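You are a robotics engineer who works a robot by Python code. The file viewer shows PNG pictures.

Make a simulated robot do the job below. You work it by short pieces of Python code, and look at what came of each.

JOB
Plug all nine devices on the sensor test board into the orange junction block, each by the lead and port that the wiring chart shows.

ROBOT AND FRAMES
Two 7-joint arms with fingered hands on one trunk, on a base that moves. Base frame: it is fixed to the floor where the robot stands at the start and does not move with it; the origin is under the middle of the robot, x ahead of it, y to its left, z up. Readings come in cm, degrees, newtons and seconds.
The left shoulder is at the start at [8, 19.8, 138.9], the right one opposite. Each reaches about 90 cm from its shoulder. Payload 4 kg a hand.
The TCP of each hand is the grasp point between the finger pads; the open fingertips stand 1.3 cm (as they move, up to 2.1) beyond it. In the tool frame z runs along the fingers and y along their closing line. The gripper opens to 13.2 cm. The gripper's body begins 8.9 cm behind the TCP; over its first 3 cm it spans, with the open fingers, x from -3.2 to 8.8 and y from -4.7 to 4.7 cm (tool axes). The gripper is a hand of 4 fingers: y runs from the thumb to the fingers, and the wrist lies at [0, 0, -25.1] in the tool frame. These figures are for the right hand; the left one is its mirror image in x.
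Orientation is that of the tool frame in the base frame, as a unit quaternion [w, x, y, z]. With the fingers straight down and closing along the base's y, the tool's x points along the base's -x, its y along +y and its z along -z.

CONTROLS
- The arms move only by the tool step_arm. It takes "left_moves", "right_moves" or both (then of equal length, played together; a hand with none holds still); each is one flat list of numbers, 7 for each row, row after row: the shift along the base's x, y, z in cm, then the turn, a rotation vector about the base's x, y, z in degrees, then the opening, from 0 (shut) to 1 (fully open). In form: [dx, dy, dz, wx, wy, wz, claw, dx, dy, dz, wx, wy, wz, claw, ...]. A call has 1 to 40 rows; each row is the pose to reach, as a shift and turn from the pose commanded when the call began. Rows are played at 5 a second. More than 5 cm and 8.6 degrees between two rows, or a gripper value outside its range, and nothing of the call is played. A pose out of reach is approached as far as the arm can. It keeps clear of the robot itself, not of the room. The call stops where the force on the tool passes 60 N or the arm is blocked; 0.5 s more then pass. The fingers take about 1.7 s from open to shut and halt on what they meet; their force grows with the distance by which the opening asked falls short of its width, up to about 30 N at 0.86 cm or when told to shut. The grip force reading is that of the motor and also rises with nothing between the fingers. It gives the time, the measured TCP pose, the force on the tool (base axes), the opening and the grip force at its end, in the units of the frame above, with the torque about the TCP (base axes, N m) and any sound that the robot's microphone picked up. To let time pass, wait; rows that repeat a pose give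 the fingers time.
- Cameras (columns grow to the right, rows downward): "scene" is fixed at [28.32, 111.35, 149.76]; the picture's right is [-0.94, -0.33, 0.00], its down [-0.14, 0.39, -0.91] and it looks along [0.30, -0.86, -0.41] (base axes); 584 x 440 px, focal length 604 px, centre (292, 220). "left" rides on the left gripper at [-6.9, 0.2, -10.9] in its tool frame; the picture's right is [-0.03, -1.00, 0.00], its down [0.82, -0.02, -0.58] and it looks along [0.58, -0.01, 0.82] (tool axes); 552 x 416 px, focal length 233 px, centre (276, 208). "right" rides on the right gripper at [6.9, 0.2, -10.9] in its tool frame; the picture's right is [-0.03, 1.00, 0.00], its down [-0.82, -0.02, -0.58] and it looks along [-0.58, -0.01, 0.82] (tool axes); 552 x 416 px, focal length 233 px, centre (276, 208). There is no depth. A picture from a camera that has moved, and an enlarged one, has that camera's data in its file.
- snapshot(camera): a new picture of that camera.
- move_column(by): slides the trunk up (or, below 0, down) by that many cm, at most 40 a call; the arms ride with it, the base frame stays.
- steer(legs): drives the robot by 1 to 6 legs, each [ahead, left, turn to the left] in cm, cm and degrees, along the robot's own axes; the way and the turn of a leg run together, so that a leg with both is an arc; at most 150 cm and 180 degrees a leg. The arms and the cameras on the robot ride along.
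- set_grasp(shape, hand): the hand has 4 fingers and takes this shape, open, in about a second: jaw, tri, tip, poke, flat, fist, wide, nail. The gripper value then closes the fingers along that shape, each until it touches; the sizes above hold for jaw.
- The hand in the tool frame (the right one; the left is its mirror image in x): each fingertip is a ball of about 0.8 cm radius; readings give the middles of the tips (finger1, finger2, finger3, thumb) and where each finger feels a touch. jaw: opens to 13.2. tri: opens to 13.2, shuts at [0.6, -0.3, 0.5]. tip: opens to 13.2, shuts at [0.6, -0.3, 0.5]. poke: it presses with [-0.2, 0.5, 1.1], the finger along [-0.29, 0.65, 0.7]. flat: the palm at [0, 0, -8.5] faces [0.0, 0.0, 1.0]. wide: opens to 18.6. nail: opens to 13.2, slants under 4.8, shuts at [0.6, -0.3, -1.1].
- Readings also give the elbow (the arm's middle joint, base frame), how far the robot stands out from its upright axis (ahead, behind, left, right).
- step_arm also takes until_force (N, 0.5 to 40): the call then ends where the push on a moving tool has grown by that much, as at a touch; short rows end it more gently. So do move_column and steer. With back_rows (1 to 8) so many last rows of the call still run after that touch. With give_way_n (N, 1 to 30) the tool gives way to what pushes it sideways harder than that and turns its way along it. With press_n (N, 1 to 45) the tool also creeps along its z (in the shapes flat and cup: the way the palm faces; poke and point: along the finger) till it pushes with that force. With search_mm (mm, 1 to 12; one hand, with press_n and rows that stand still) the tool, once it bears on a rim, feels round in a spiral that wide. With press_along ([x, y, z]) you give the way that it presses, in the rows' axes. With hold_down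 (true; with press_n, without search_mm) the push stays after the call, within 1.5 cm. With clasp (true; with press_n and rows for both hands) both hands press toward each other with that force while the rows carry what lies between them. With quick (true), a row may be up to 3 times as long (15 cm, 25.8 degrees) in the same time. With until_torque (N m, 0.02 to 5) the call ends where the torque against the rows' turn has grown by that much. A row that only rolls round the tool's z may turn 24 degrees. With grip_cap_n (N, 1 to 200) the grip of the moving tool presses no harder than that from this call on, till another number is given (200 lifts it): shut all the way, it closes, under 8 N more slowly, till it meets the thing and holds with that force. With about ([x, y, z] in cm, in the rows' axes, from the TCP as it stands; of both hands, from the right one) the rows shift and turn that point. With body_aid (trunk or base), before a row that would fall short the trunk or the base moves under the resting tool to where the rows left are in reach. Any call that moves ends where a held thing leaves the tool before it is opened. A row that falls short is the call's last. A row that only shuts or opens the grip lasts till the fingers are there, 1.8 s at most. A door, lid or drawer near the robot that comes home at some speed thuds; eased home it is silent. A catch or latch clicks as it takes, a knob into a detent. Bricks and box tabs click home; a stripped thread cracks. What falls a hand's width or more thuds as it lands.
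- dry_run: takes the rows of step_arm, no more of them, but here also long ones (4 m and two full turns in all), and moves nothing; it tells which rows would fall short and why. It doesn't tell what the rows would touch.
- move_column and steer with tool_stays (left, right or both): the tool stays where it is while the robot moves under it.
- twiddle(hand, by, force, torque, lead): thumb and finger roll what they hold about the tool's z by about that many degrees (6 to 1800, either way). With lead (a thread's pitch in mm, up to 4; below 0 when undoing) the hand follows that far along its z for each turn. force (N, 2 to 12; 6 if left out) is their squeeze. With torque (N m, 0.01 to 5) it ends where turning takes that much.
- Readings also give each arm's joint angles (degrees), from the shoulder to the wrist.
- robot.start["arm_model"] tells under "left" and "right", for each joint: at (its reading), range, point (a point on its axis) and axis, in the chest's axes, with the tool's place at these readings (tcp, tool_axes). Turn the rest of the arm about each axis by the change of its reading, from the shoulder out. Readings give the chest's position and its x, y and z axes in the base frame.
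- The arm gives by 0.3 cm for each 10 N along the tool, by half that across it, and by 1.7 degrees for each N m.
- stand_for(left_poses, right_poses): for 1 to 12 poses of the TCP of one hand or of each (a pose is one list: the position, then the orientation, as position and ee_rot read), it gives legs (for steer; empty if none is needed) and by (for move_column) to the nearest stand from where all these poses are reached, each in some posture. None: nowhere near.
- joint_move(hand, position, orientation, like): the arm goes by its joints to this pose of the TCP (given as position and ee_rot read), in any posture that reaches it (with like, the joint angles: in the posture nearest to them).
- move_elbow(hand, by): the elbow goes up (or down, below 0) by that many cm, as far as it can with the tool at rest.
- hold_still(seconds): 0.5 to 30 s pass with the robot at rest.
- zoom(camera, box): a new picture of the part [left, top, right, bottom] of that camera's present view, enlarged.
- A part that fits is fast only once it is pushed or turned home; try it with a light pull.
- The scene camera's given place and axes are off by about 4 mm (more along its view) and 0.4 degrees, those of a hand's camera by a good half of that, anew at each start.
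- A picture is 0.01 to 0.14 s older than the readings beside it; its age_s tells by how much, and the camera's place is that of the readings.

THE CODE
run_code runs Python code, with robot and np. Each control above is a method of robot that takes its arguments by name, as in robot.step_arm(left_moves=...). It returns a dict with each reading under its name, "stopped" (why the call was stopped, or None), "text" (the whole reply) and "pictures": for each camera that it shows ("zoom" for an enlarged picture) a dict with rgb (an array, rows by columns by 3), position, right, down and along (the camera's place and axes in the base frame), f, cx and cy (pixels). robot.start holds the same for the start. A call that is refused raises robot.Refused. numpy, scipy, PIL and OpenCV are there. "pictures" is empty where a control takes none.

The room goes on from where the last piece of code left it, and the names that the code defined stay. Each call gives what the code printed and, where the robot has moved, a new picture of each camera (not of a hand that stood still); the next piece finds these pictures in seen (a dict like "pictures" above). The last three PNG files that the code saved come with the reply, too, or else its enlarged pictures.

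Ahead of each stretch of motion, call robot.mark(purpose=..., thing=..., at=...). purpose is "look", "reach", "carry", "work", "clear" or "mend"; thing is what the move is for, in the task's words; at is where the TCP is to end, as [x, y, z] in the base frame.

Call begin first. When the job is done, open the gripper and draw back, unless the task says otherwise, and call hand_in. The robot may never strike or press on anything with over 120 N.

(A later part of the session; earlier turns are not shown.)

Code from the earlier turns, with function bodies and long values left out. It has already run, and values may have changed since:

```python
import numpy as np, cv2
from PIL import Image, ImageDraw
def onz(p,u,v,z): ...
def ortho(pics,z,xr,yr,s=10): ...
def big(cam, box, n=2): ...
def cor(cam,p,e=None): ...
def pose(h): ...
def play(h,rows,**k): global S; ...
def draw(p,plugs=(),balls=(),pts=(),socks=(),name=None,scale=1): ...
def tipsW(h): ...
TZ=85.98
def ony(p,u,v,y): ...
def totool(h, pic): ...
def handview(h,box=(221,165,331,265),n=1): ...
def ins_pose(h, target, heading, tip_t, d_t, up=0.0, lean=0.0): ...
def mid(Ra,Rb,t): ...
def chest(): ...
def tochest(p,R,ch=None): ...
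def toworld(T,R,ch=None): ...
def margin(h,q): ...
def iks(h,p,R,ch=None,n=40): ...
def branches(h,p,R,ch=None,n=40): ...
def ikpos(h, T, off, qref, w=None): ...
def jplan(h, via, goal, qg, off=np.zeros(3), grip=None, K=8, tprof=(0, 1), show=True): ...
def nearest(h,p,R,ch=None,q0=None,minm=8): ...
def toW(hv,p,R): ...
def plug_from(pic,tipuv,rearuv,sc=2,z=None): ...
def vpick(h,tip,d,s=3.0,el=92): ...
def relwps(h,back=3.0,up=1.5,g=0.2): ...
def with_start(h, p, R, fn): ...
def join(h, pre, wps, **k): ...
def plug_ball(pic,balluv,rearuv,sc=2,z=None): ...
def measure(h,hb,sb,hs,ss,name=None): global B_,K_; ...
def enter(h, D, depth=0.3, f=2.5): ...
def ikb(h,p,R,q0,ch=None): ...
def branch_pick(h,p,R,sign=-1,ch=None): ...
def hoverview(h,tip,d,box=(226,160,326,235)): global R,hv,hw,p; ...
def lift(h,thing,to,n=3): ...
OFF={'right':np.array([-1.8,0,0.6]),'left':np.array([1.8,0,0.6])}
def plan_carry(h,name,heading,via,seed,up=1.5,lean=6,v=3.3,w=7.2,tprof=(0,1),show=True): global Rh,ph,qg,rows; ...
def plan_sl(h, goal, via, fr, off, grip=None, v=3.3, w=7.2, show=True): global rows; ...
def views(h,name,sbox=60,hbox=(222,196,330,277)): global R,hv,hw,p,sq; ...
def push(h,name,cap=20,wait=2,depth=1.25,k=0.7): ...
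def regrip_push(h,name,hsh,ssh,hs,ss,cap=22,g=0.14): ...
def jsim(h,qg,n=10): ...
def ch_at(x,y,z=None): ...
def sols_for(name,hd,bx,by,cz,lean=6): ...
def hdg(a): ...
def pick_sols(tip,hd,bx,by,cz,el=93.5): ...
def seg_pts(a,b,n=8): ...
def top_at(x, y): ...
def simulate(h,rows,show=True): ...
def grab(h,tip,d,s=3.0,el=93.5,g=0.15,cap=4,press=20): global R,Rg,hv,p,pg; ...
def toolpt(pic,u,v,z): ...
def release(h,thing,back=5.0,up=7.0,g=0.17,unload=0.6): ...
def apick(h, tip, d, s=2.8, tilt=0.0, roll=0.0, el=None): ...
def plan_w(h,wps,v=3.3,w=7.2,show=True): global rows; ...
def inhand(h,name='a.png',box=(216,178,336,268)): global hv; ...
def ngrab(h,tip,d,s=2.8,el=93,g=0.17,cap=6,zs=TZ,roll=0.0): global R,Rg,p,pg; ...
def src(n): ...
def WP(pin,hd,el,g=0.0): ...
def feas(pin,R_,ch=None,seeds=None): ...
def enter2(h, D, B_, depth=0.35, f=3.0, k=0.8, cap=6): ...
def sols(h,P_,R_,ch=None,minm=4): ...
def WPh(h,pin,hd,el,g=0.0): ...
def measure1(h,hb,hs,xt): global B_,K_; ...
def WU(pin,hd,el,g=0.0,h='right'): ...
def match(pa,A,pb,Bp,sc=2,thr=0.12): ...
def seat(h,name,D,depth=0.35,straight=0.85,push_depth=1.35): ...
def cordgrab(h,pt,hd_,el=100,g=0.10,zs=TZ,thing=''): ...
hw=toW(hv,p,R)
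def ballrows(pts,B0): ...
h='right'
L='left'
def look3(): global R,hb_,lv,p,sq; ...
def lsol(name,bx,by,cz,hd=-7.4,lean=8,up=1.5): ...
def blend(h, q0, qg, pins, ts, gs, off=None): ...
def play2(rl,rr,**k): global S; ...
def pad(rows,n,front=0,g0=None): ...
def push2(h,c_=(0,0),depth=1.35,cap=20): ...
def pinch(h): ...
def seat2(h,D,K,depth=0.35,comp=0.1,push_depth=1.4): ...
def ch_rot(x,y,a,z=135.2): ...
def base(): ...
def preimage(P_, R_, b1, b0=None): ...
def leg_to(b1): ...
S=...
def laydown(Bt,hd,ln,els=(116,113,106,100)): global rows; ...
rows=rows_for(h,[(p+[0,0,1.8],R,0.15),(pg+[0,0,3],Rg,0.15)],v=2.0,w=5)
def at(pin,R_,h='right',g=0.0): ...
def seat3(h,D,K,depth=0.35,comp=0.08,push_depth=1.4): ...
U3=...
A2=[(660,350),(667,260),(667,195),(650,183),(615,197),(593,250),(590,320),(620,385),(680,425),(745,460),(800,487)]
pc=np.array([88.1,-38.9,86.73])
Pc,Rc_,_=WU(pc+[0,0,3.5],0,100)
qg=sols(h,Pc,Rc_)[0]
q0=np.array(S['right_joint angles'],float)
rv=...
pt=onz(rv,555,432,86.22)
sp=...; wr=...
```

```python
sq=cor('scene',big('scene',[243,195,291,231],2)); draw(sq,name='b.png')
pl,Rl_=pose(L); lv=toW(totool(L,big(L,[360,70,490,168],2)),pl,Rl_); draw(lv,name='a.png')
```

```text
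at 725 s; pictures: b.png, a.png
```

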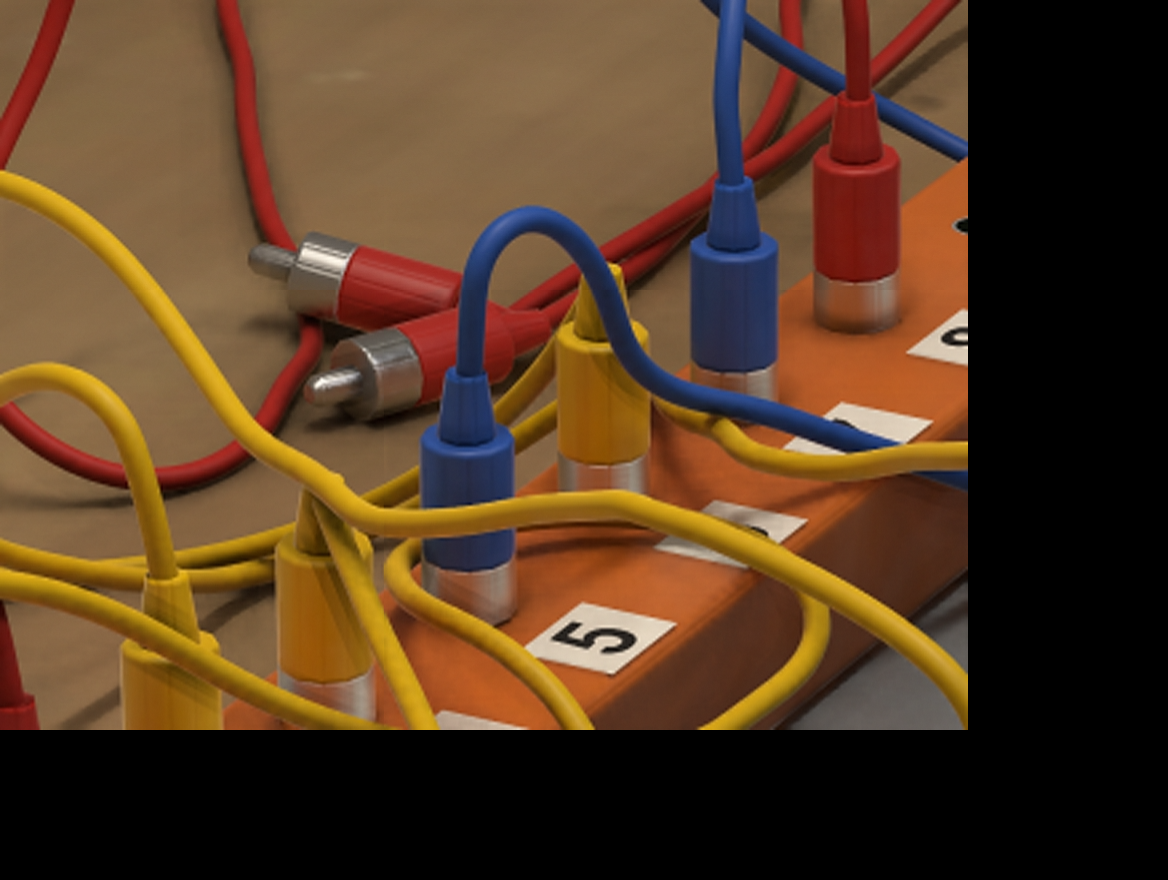

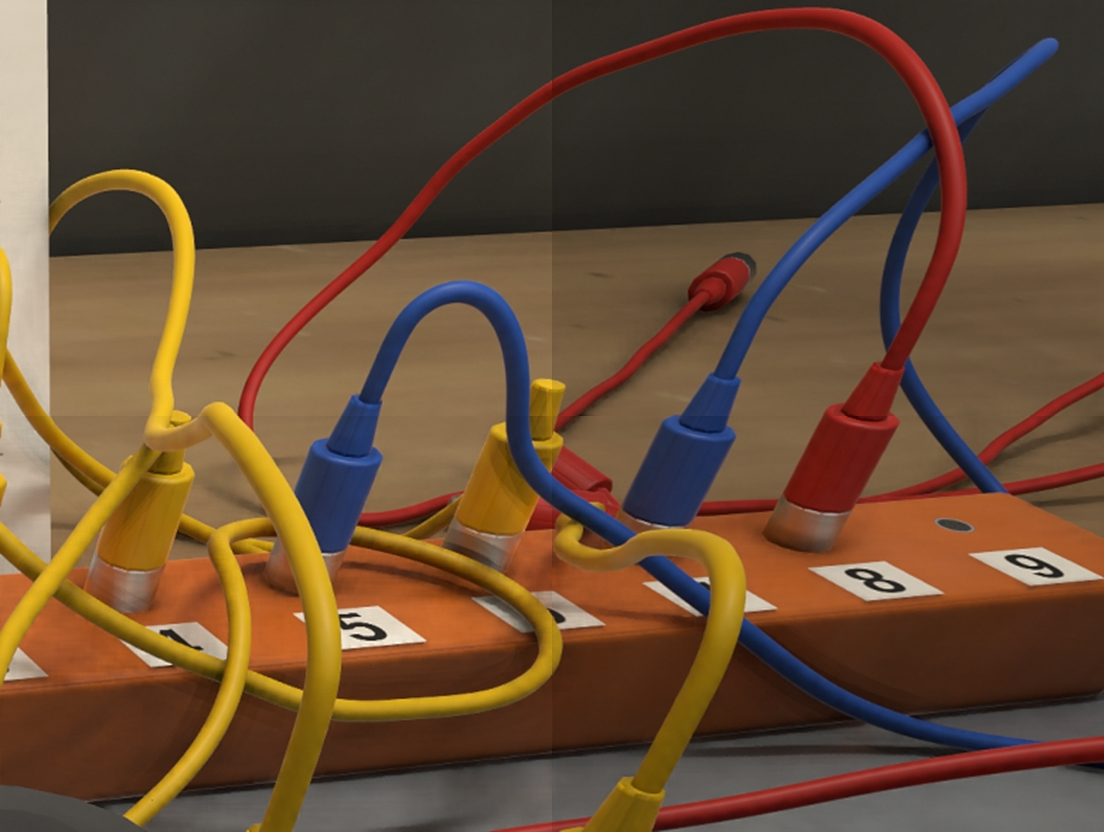

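```python
old=cor('scene',big('scene',[215,160,335,250],2))
if plan_w(h,[WU((82,-57.8,92),-15,97)],v=1.3,w=5,show=False):
    play(h,rows)
    sp=cor('scene',big('scene',[215,160,335,250],2)); draw(sp,name='c.png')
    Image.fromarray(((old['rgb'].astype(int)+sp['rgb'])//2).astype(np.uint8)).save('a.png')
```

```text
3 rows every row is in reach
right t 728.2 stopped None p [ 80.16 -57.29  91.29] z [-0.12  0.03 -0.99] F [-0.2, -0.5, -0.4] gap 0.0 grip 8.2 q [30.7, 2.1, 56.5, 45.4, 56.3, -143.4, -34.1] chest [24.58, -28.22, 135.07]
    right joints allow a turn about the tool's z of: [220.0, -150.0]
    stops so far: 3
at 728 s; pictures: scene, right, c.png, a.png
```

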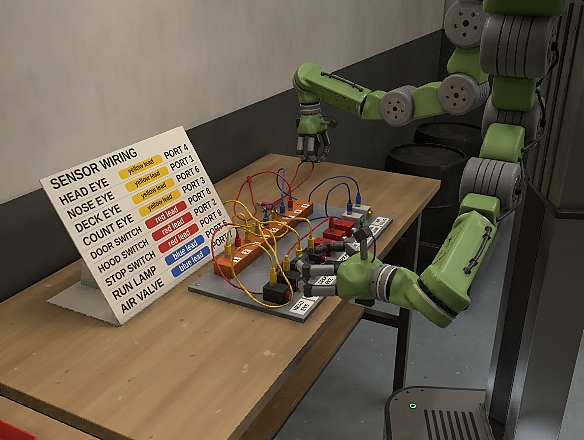

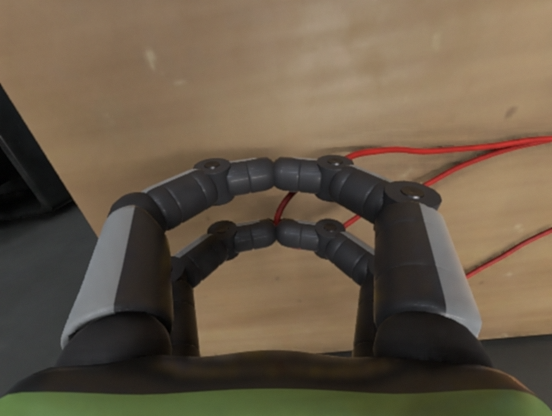

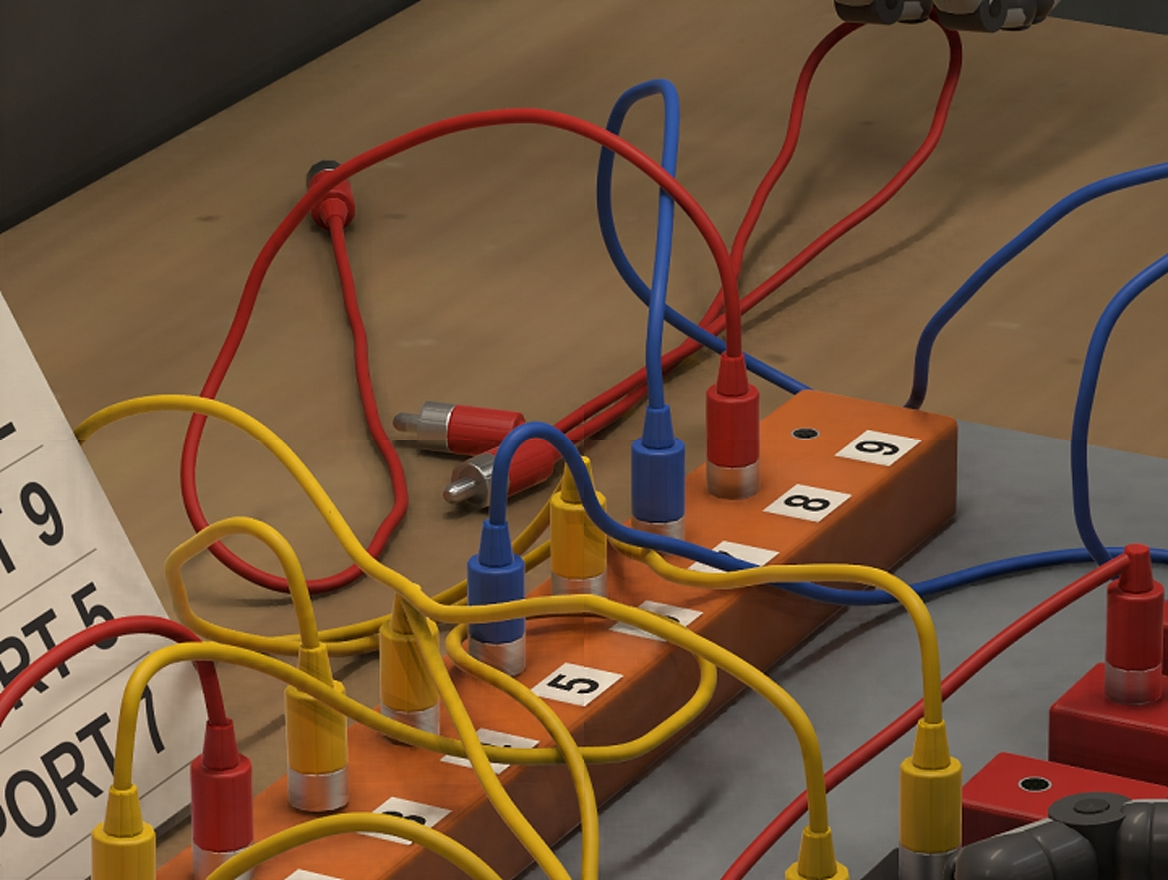

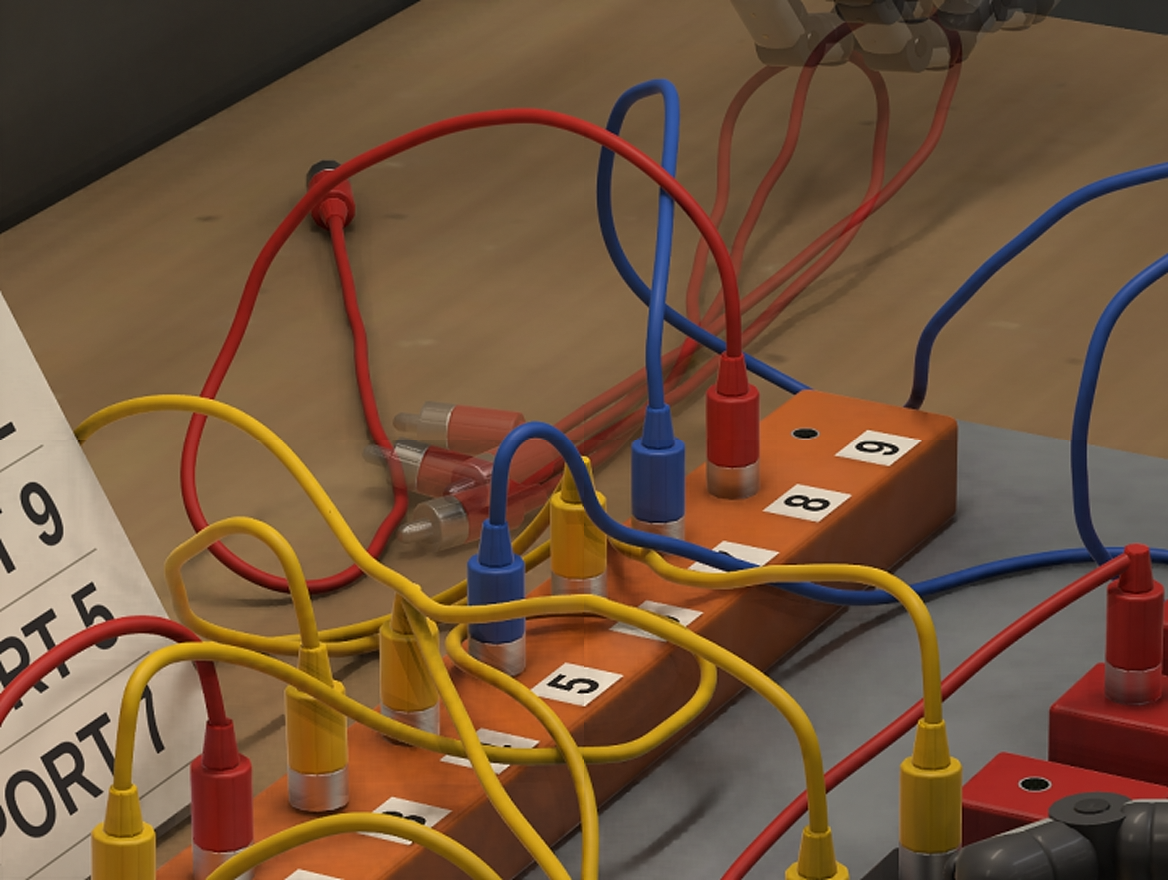

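```python
wr=[WU((79.5,-63,90.5),5,95),WU((74.5,-66,89.5),30,93),WU((68.5,-67,88.5),52,92)]
ok=plan_w(h,wr,v=2.2,w=6); print(ok)
```

```text
3 [ 78.6 -61.5  90.1] wrist [ 81. -62. 115.] elb [ 53. -51. 111.] [  36    3   50   52   53 -142  -54] 
6 [ 75.8 -65.1  89.1] wrist [ 78. -65. 114.] elb [ 50. -51. 109.] [  41    0   45   61   52 -141  -78] 
9 [ 72.2 -67.2  88.4] wrist [ 73. -67. 113.] elb [ 47. -51. 107.] [  46   -5   43   70   52 -141 -100] 
12 [ 68.  -68.4  87.6] wrist [ 69. -68. 113.] elb [ 44. -50. 106.] [  51  -10   40   79   53 -142 -121] 
13 [ 67.4 -68.4  87.5] wrist [ 68. -68. 113.] elb [ 44. -50. 106.] [  51  -11   40   81   53 -142 -124] 
13 rows every row is in reach
True
at 730 s; pictures: scene
```

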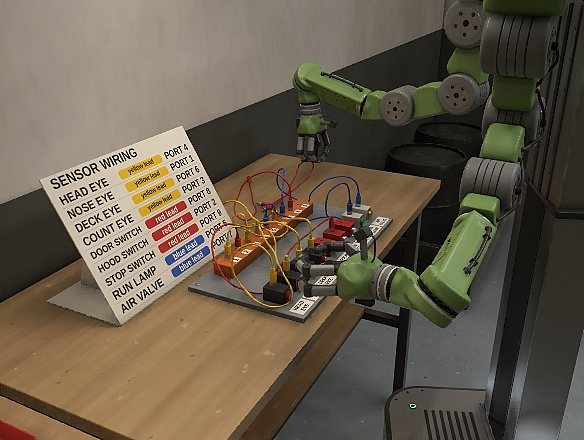

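```python
play(h,rows); print(S[h+'_fingertips'])
sp=cor('scene',big('scene',[250,140,390,245],2)); draw(sp,name='c.png')
p,R=pose(h); rv=toW(totool(h,big(h,[0,0,552,416],2)),p,R); draw(rv,name='a.png')
```

```text
right t 735.5 stopped None p [ 67.33 -68.3   87.41] z [-0.02 -0.03 -1.  ] F [0.7, 0.9, 0.4] gap 0.0 grip 8.4 q [51.5, -12.4, 42.0, 80.0, 52.8, -141.1, -124.1] chest [24.44, -28.18, 134.95]
    right joints allow a turn about the tool's z of: [310.0, -50.0]
    stops so far: 3
[[1.84, 0.53, -1.03], [-1.84, 0.62, -1.06], [-1.75, -0.68, -1.03], [1.88, -0.55, -1.01]]
at 737 s; pictures: scene, right, c.png, a.png
```

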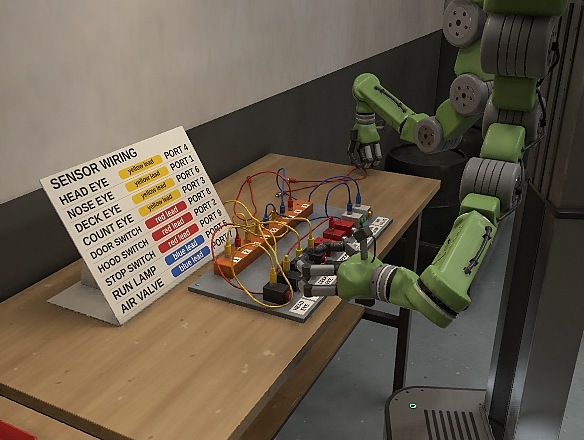

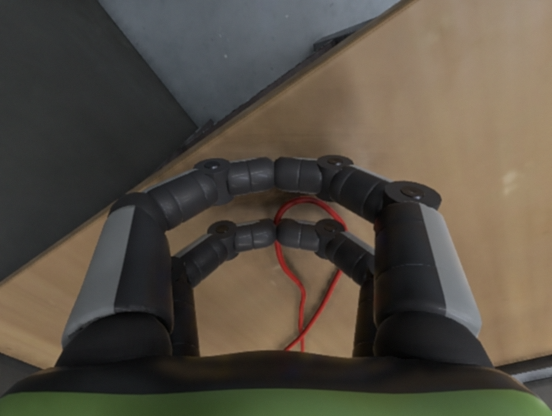

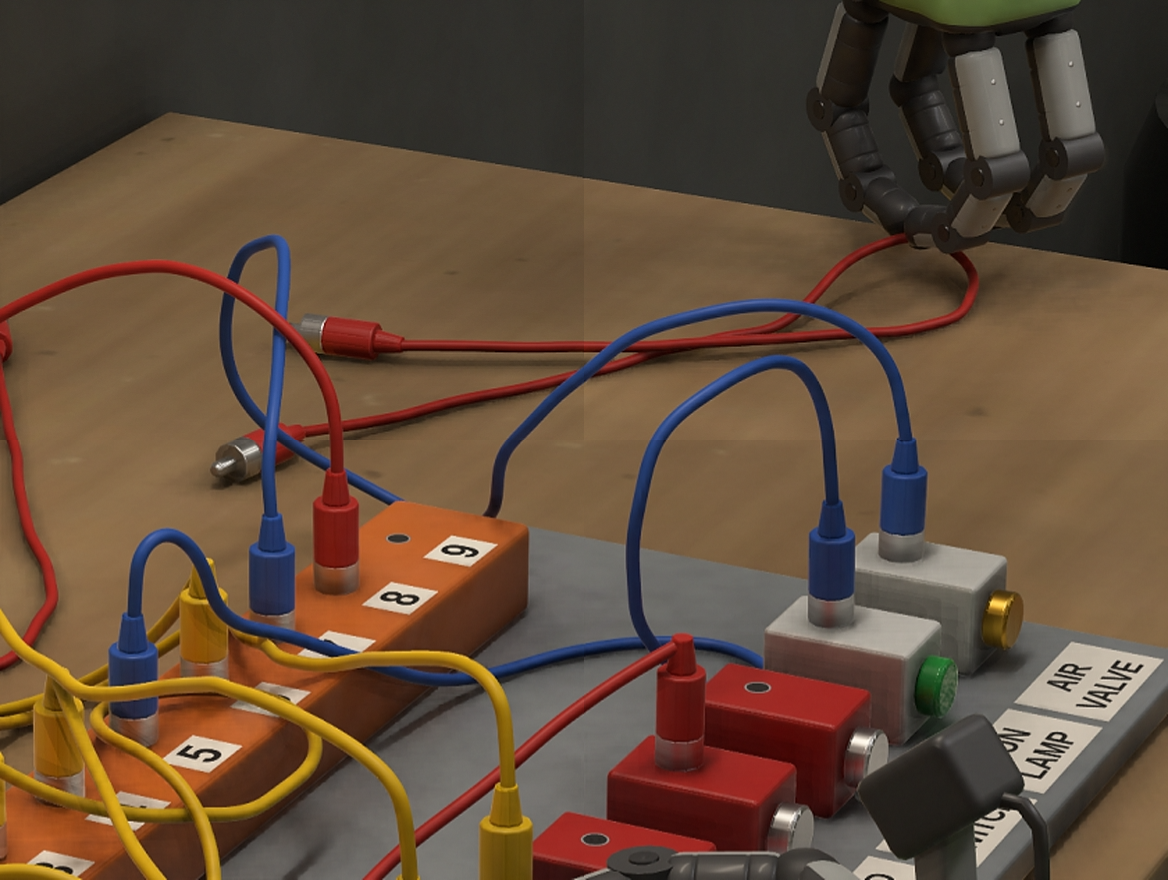

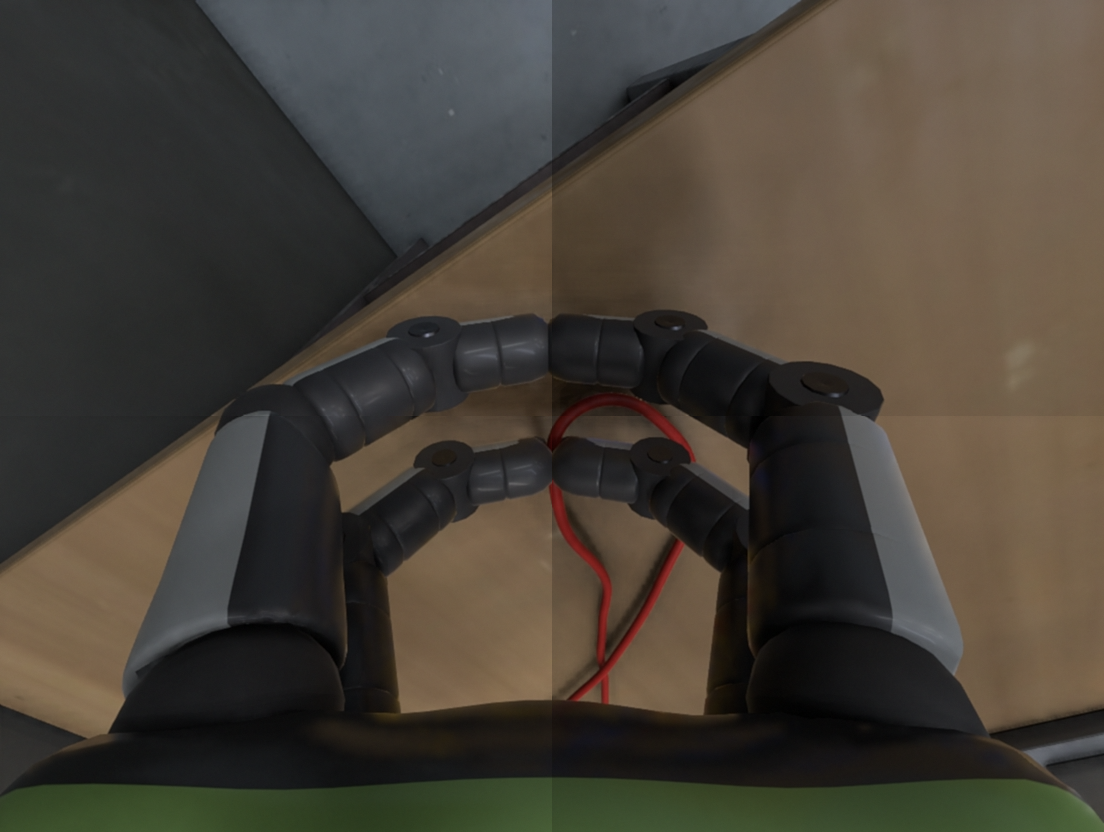

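```python
tb,db=plug_ball(sp,(290,331),(402,345),sc=1); tF,dF=plug_ball(sp,(218,470),(303,432),sc=1)
pg,Rg=apick(h,tb,db,2.85,el=94)
robot.mark(purpose='reach',thing='red plug for port 9',at=list(map(float,pg)))
p1=p+[0,0,-1.1]
wr=[(p1+[0,0,2.5],R,0.15),((p1+pg)/2+[0,0,5],mid(R,Rg,0.5),0.15),(pg+[0,0,3],Rg,0.15)]
ok=plan_w(h,wr,v=3.0,w=7); 
if ok:
    rr=np.c_[rows[:,:6],np.full(len(rows),0.15)]; rr[0,2]=0
    play(h,np.vstack([[[0,0,-0.7,0,0,0,0],[0,0,-1.1,0,0,0,0.02],[0,0,-1.1,0,0,0,0.12],[0,0,-1.1,0,0,0,0.15]],rr]))
    hoverview(h,tb,db,box=(206,160,346,265))
```

```text
len 4.59 tip [ 88.16 -51.59  86.67] heading -0.3
len 4.86 tip [ 85.42 -37.58  86.67] heading 71.1
3 [ 68.4 -67.2  89.7] wrist [ 69. -67. 115.] elb [ 44. -50. 107.] [  49  -13   49   76   56 -146 -110] 
6 [ 75.3 -60.   91. ] wrist [ 77. -59. 116.] elb [ 48. -49. 109.] [  35   -9   55   63   56 -145  -79] 
9 [ 81.1 -54.   89.8] wrist [ 83. -54. 115.] elb [ 53. -48. 111.] [  26    1   52   51   51 -137  -56] 
11 [ 83.4 -51.6  88.7] wrist [ 85. -52. 114.] elb [ 55. -47. 112.] [  23    7   48   46   48 -132  -49] 
11 rows every row is in reach
right t 741.2 stopped None p [ 83.19 -51.53  88.83] z [-0.08 -0.   -1.  ] F [0.3, 0.2, -0.4] gap 1.87 grip 0.1 q [22.6, 5.0, 51.1, 44.6, 48.0, -132.5, -48.7] chest [24.65, -28.14, 135.03]
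    right joints allow a turn about the tool's z of: [230.0, -130.0]
    stops so far: 3
at 741 s; pictures: scene, right, a.png
```

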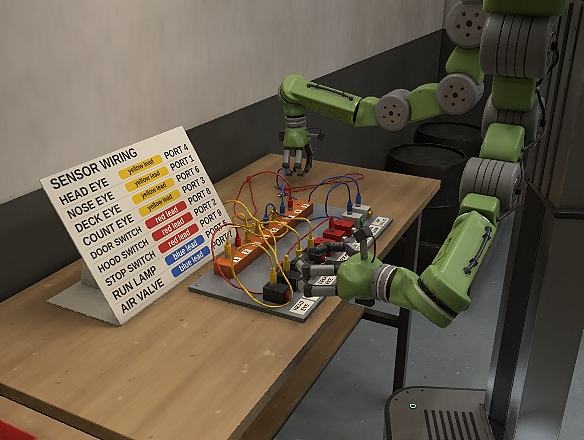

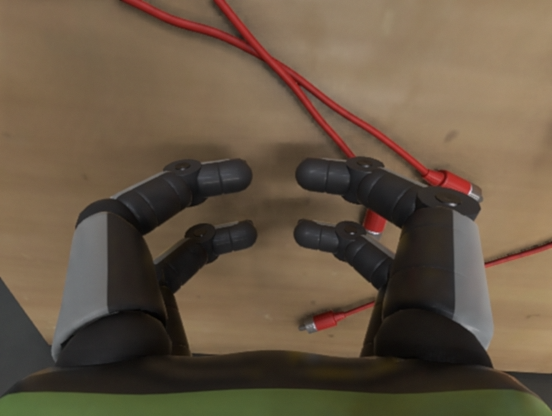

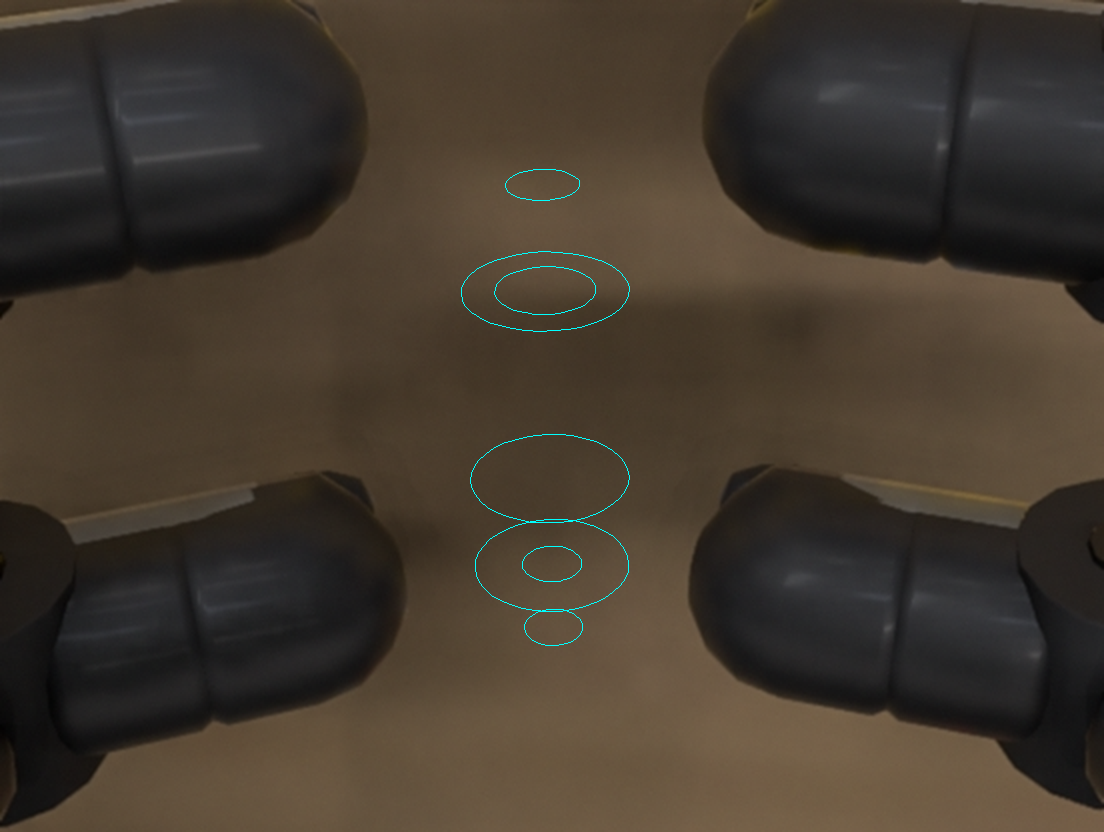

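```python
p,R=pose(h); rv=toW(totool(h,big(h,[290,110,520,283],2)),p,R); draw(rv,name='a.png')
sp=cor('scene',big('scene',[245,160,335,228],2)); draw(sp,name='c.png')
hb_=toW(totool(h,big(h,[0,0,552,416],2)),p,R)
ortho([hb_,rv],86.6,(72,102),(-62,-30),s=30).save('b.png')
```

```text
at 741 s; pictures: a.png, c.png, b.png
```

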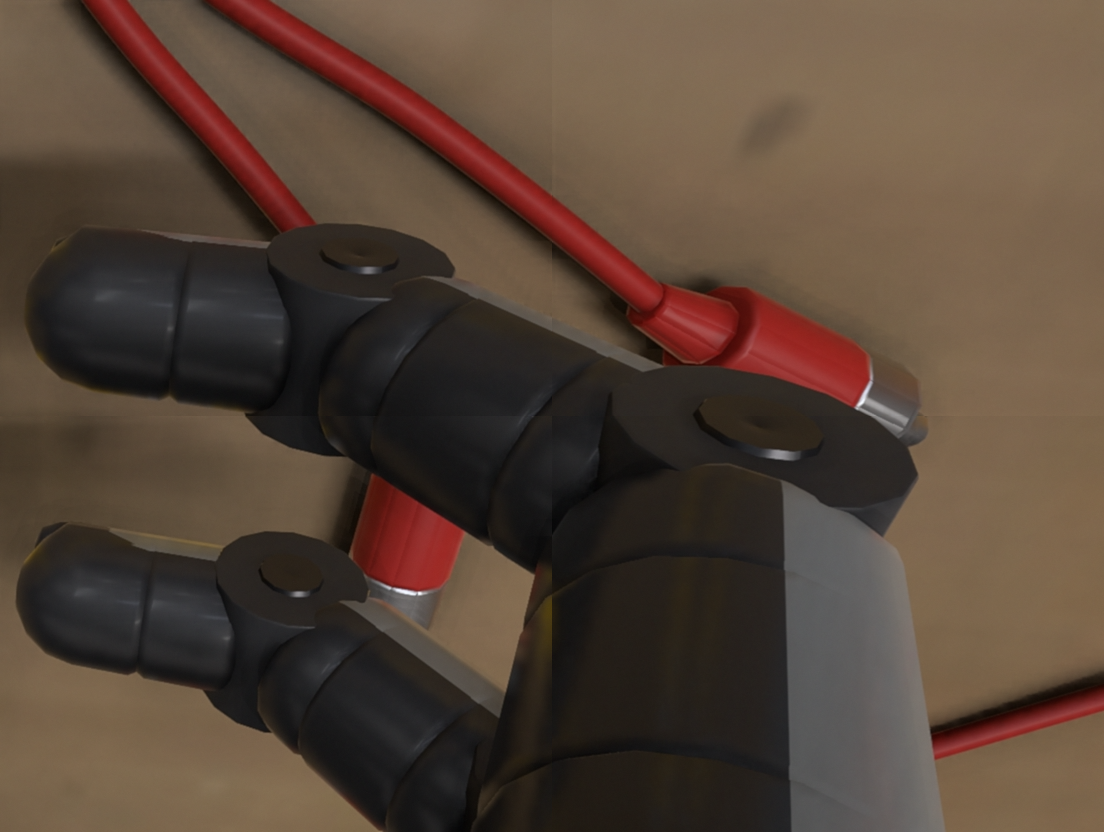

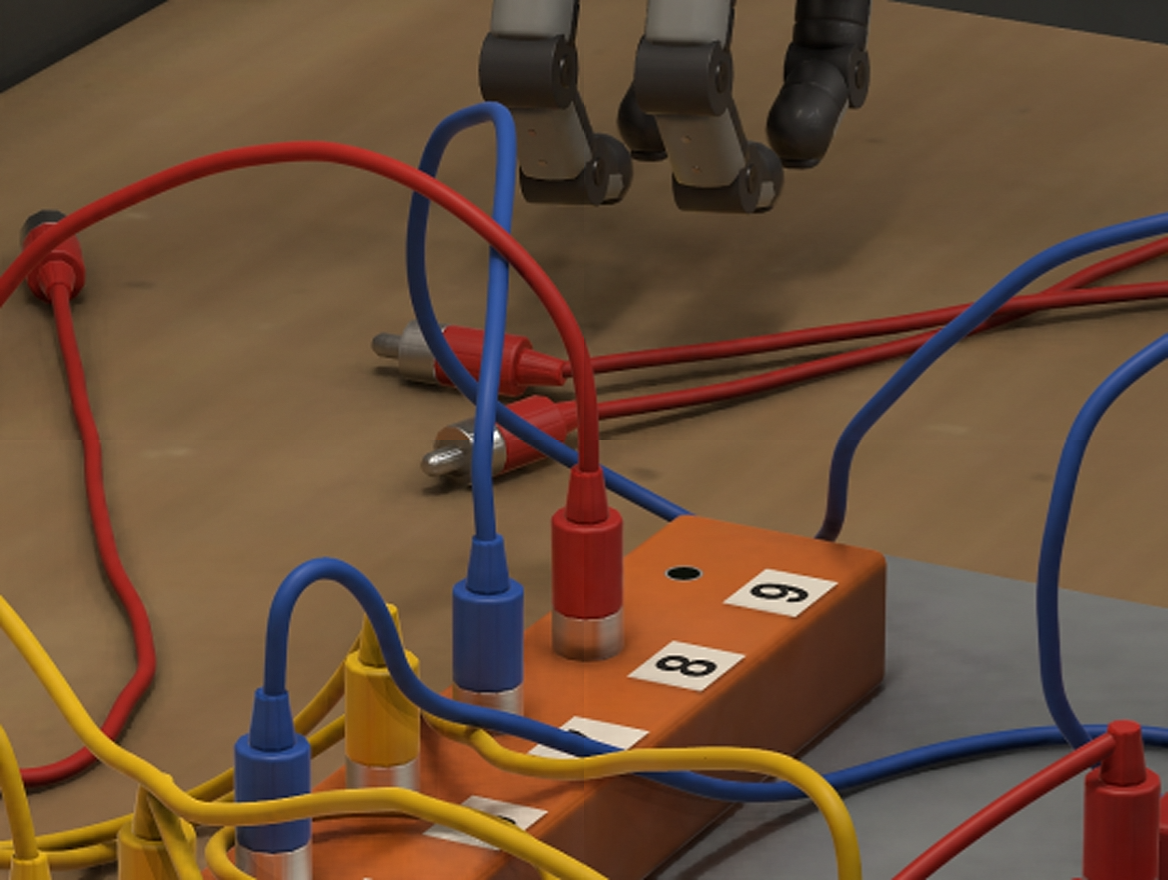

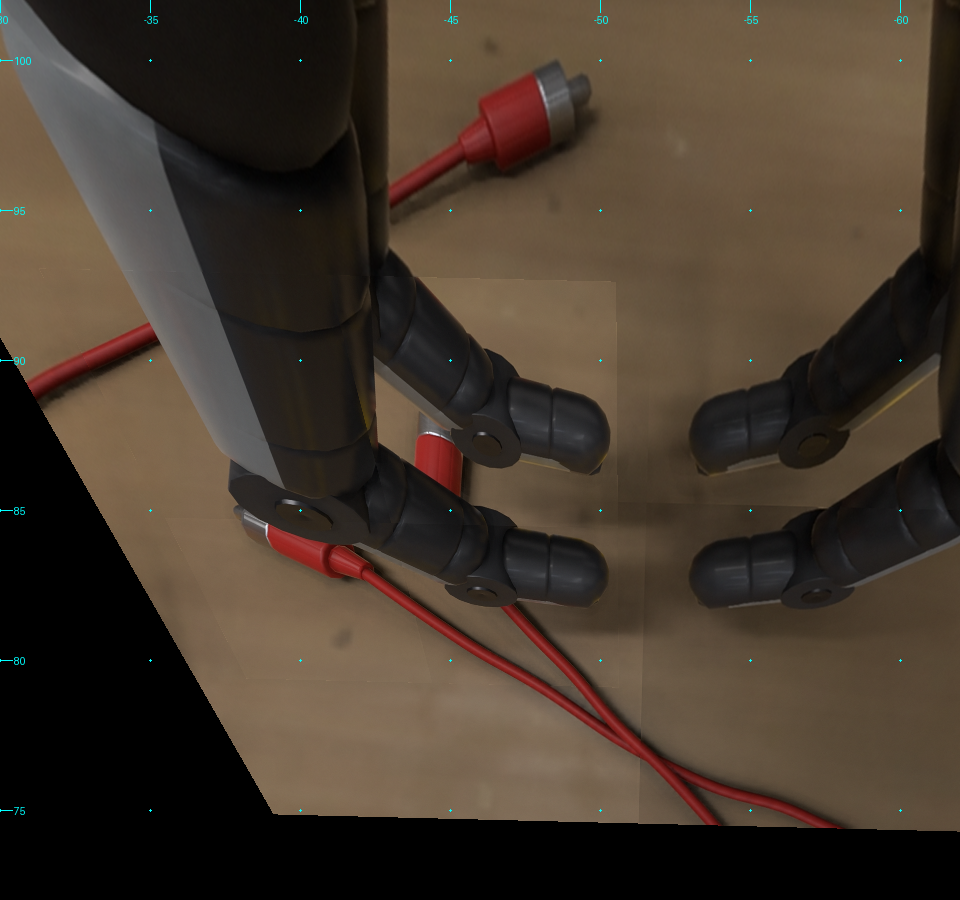

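```python
tb,db=plug_ball(sp,(386,345),(566,373),sc=1)
pg,Rg=apick(h,tb,db,2.75,el=108)
robot.mark(purpose='mend',thing='red plug for port 9, rolled against its twin',at=list(map(float,pg)))
if plan_w(h,[(pg+[0,0,2.8],Rg,0.15)],v=2.2,w=6,show=False):
    play(h,rows); hoverview(h,tb,db,box=(206,160,366,280))
```

```text
len 4.74 tip [ 88.73 -44.77  86.67] heading -3.9
5 rows every row is in reach
right t 742.9 stopped None p [ 83.98 -44.57  88.79] z [-0.3   0.02 -0.95] F [0.0, -0.4, 0.1] gap 1.87 grip 0.0 q [15.2, 23.7, 44.0, 22.3, 53.6, -137.3, -33.9] chest [24.65, -28.13, 135.03]
    right joints allow a turn about the tool's z of: [210.0, -160.0]
    stops so far: 3
at 743 s; pictures: scene, right, a.png
```

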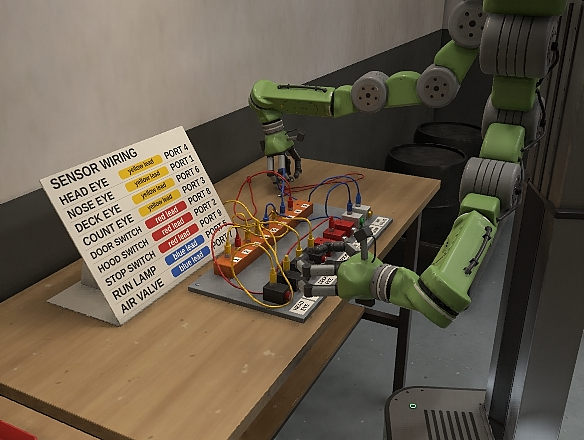

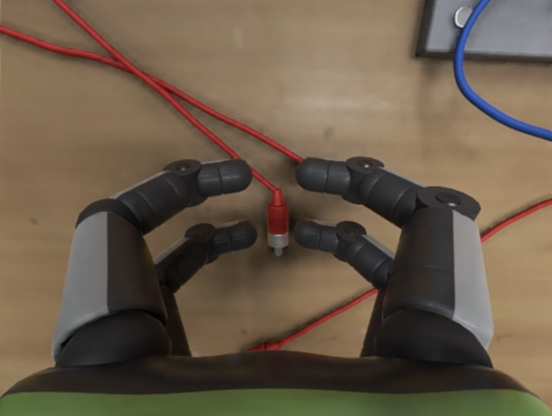

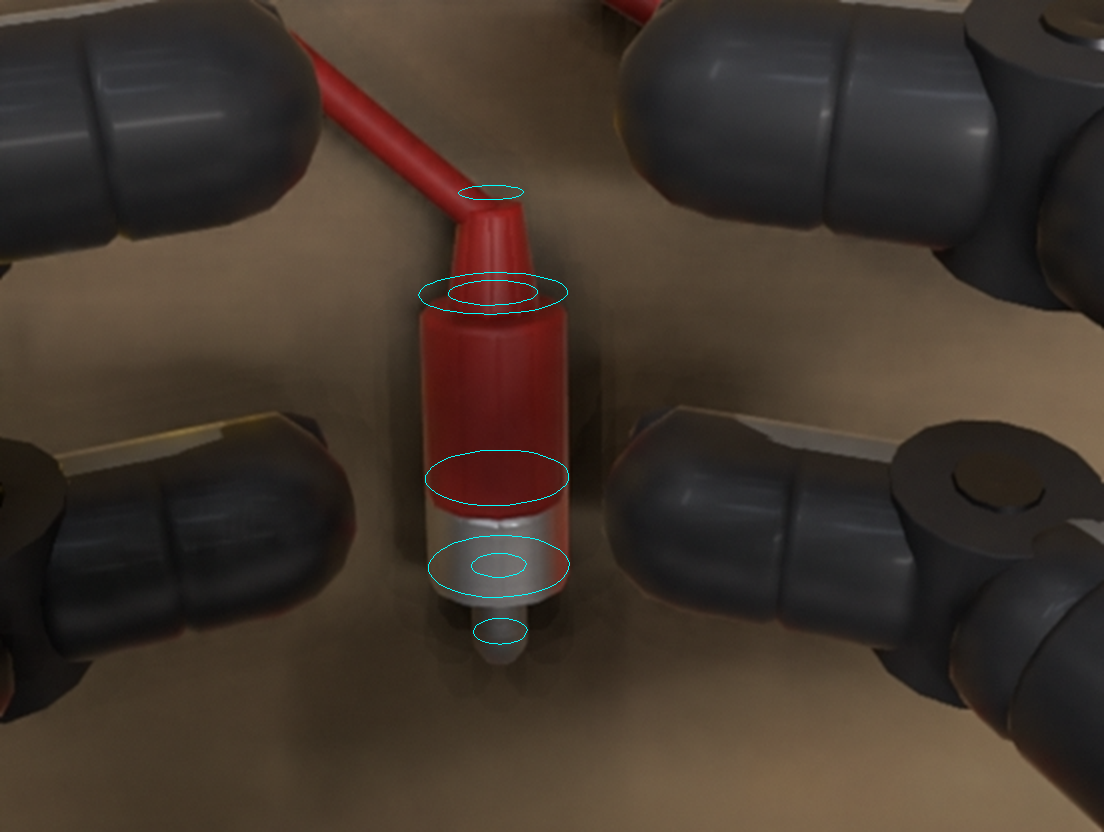

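```python
tb,db=plug_ball(hw,(500,638),(492,208))
pin=np.array([tb[0],tb[1],TZ+0.72])-db*2.8; hd=np.degrees(np.arctan2(db[1],db[0])); sd=np.array([db[1],-db[0],0]); print(pin,sd)
wr=[WU(pin+[0,0,1.7],hd,108,0.15),WU(pin+[0,0,0.35],hd,108,0.15),WU(pin+sd*0.6+[0,0,0.3],hd,108,0.15),WU(pin+sd*2.8+[0,0,0.3],hd,104,0.15),WU(pin+sd*4.7+[0,0,0.35],hd,95,0.15)]
if plan_w(h,wr,v=0.9,w=4,show=False):
    play(h,rows); hoverview(h,tb+sd*4.5,db,box=(206,170,346,275))
```

```text
len 4.71 tip [ 88.84 -44.78  86.67] heading -4.0
[ 86.05 -44.59  86.7 ] [-0.07 -1.    0.  ]
10 rows every row is in reach
right t 745.4 stopped None p [ 83.92 -49.22  86.11] z [-0.09  0.   -1.  ] F [0.7, -0.6, 0.0] gap 1.88 grip 0.1 q [19.8, 8.1, 46.7, 41.4, 44.4, -126.2, -46.3] chest [24.64, -28.14, 135.03]
    right joints allow a turn about the tool's z of: [230.0, -130.0]
    stops so far: 3
at 745 s; pictures: scene, right, a.png
```

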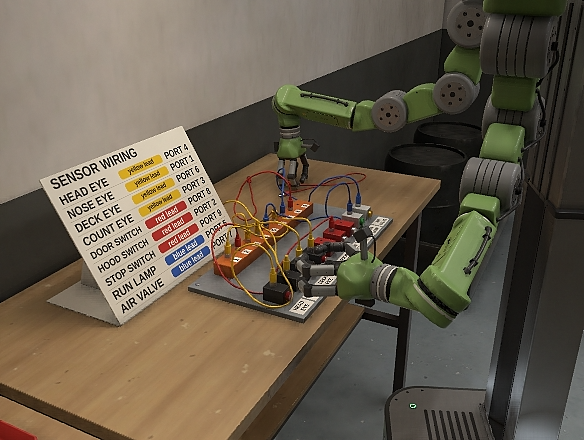

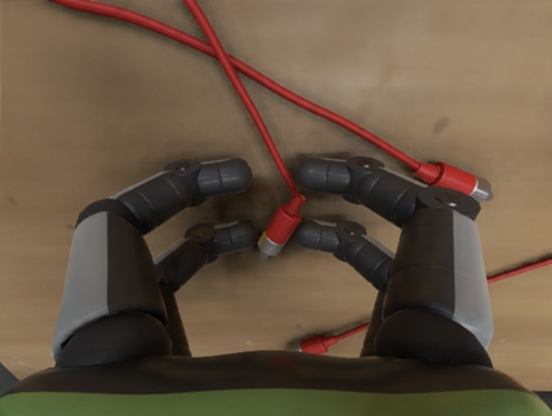

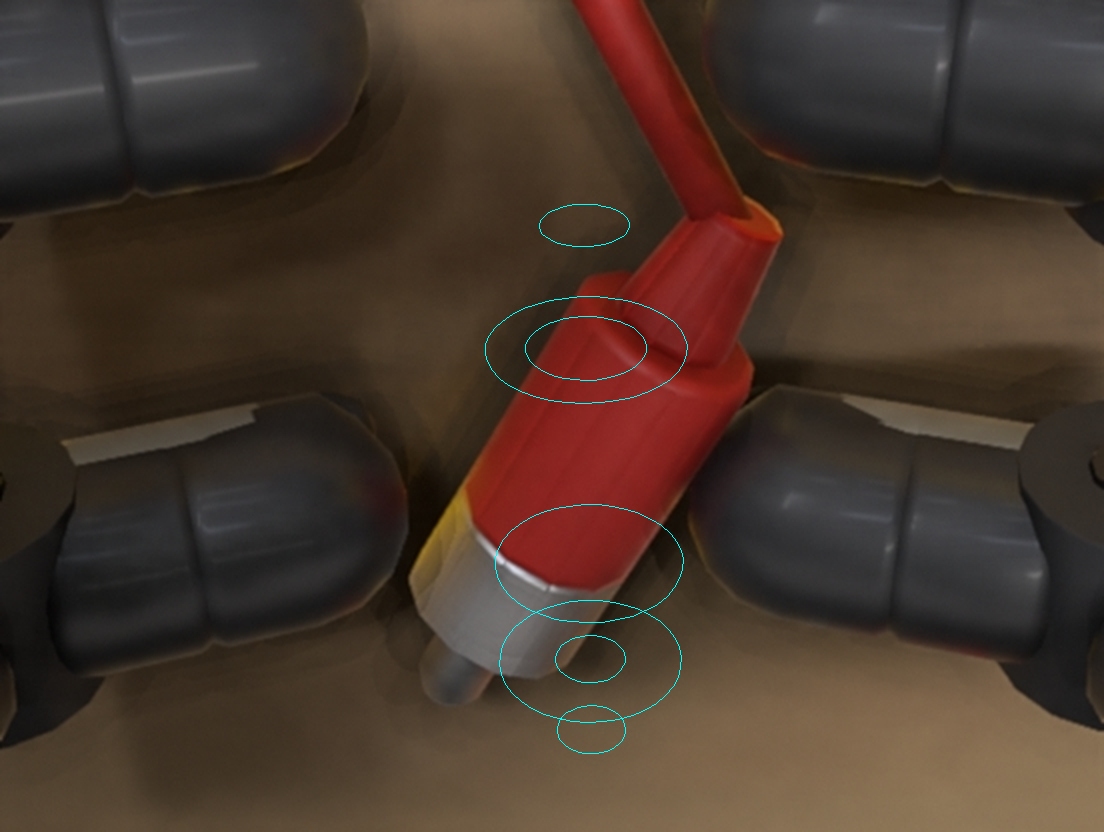

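```python
tb,db=plug_ball(hw,(452,675),(733,218))
pin2=np.array([tb[0],tb[1],TZ+0.72])-db*2.85; hd2=np.degrees(np.arctan2(db[1],db[0])); sd2=np.array([db[1],-db[0],0]); print(pin2,p+R@OFF[h])
pin0=p+R@OFF[h]; tgt=pin2+sd2*0.18
wr=[WU(pin0*0.7+tgt*0.3+[0,0,0.1],hd*0.75+hd2*0.25,103,0.16),WU(pin0*0.3+tgt*0.7+[0,0,0.25],hd*0.3+hd2*0.7,105,0.16),WU(tgt+[0,0,0.35],hd2,100,0.16)]
if plan_w(h,wr,v=0.9,w=6,show=False):
    play(h,rows); hoverview(h,tb,db,box=(206,170,346,275))
```

```text
len 4.73 tip [ 87.85 -50.44  86.67] heading -31.5
[ 85.42 -48.95  86.7 ] [ 85.8  -49.35  87.05]
7 rows every row is in reach
right t 747.3 stopped None p [ 83.76 -47.89  86.31] z [-0.15  0.1  -0.98] F [0.3, -0.5, -0.4] gap 1.88 grip 0.1 q [21.0, 10.7, 51.0, 30.3, 49.2, -126.0, -19.6] chest [24.64, -28.12, 135.03]
    right joints allow a turn about the tool's z of: [200.0, -160.0]
    stops so far: 3
at 747 s; pictures: scene, right, a.png
```

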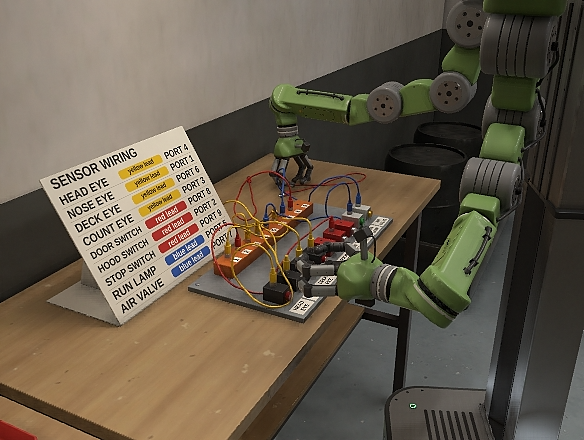

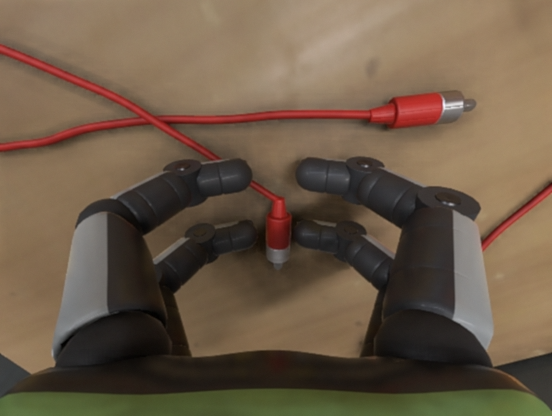

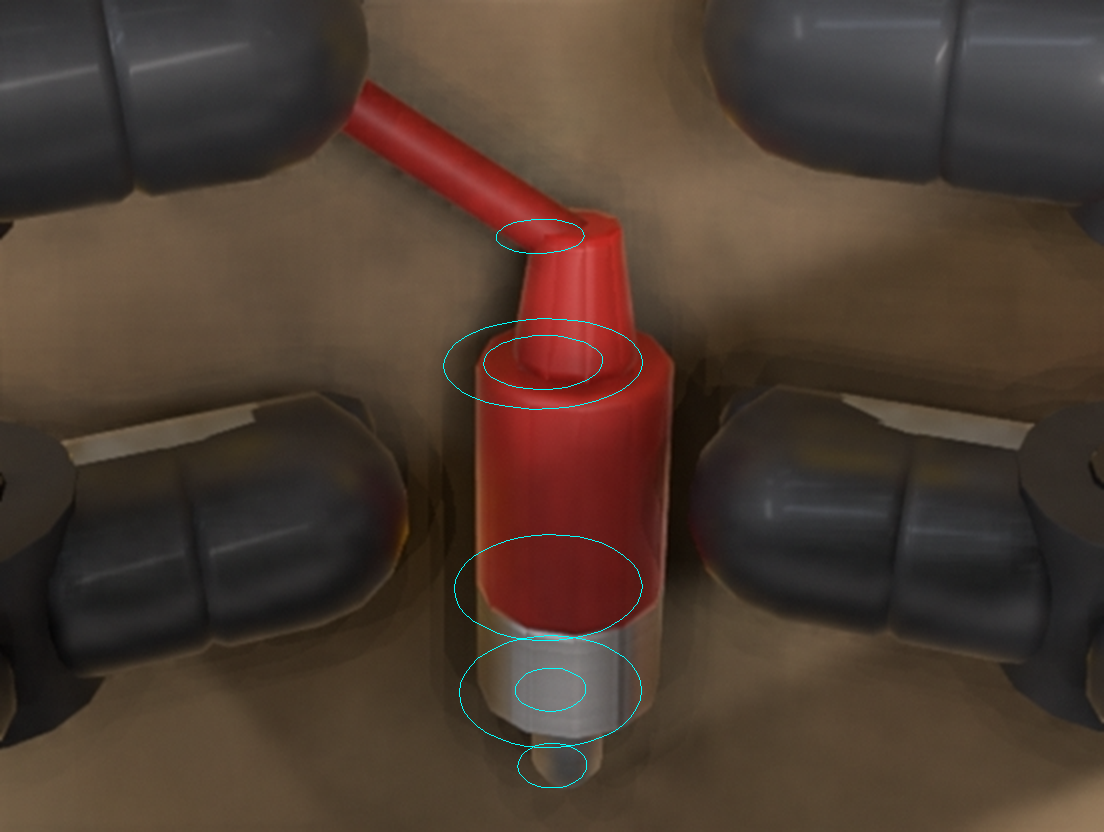

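```python
tb,db=plug_ball(hw,(567,755),(578,225))
hoverview(h,tb,db)
print(OFF, pose(h), S['text'])
```

```text
len 4.76 tip [ 87.83 -50.3   86.67] heading -33.3
{'right': array([-1.8,  0. , -1.1]), 'left': array([ 1.8,  0. , -1.1])} (array([ 83.76, -47.89,  86.31]), array([[-0.84,  0.52, -0.15],
       [ 0.51,  0.85,  0.1 ],
       [ 0.18,  0.01, -0.98]])) t: 747.3
left_position: [56.92, 21.07, 99.78]
left_ee_rot: [0.658, 0.129, 0.733, -0.117]
left_ft_force: [0.8, 0.5, -0.2]
left_wrist_torque: [-0.02, 0.01, -0.01]
left_finger_gap: 2.13
left_grasp_force: 0.0
left_shape: nail
left_fingertips: [[-1.79, 1.94, -1.11], [1.83, 1.86, -1.07], [1.79, -1.88, -1.15], [-1.82, -1.92, -1.15]]
left_joint angles: [65.1, -24.3, 69.9, 36.1, 125.2, -123.1, 33.3]
left_elbow: [28.15, 0.22, 110.63]
right_position: [83.76, -47.89, 86.31]
right_ee_rot: [-0.085, 0.269, 0.959, 0.027]
right_ft_force: [0.3, -0.5, -0.4]
right_wrist_torque: [0.02, 0.02, -0.01]
right_finger_gap: 1.88
right_grasp_force: 0.1
right_shape: nail
right_fingertips: [[1.82, 1.87, -1.06], [-1.82, 1.77, -1.01], [-1.83, -1.77, -1.0], [1.9, -1.77, -1.13]]
right_joint angles: [21.0, 10.7, 51.0, 30.3, 49.2, -126.0, -19.6]
right_elbow: [56.85, -47.15, 113.74]
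right joints allow a turn about the tool's z of: [200.0, -160.0]
trunk travel left (down, up): [-76.2, 7.8]
robot x, y, heading: [24.77, -28.4, 14.8]
stands out: [60.8, 27.5, 59.6, 43.8]
chest position: [24.64, -28.12, 135.03]
chest axes: [[0.9656, 0.26, -0.0019], [-0.26, 0.9656, -0.0002], [0.0018, 0.0007, 1.0]]
stops so far: 3
at 747 s; pictures: a.png
```

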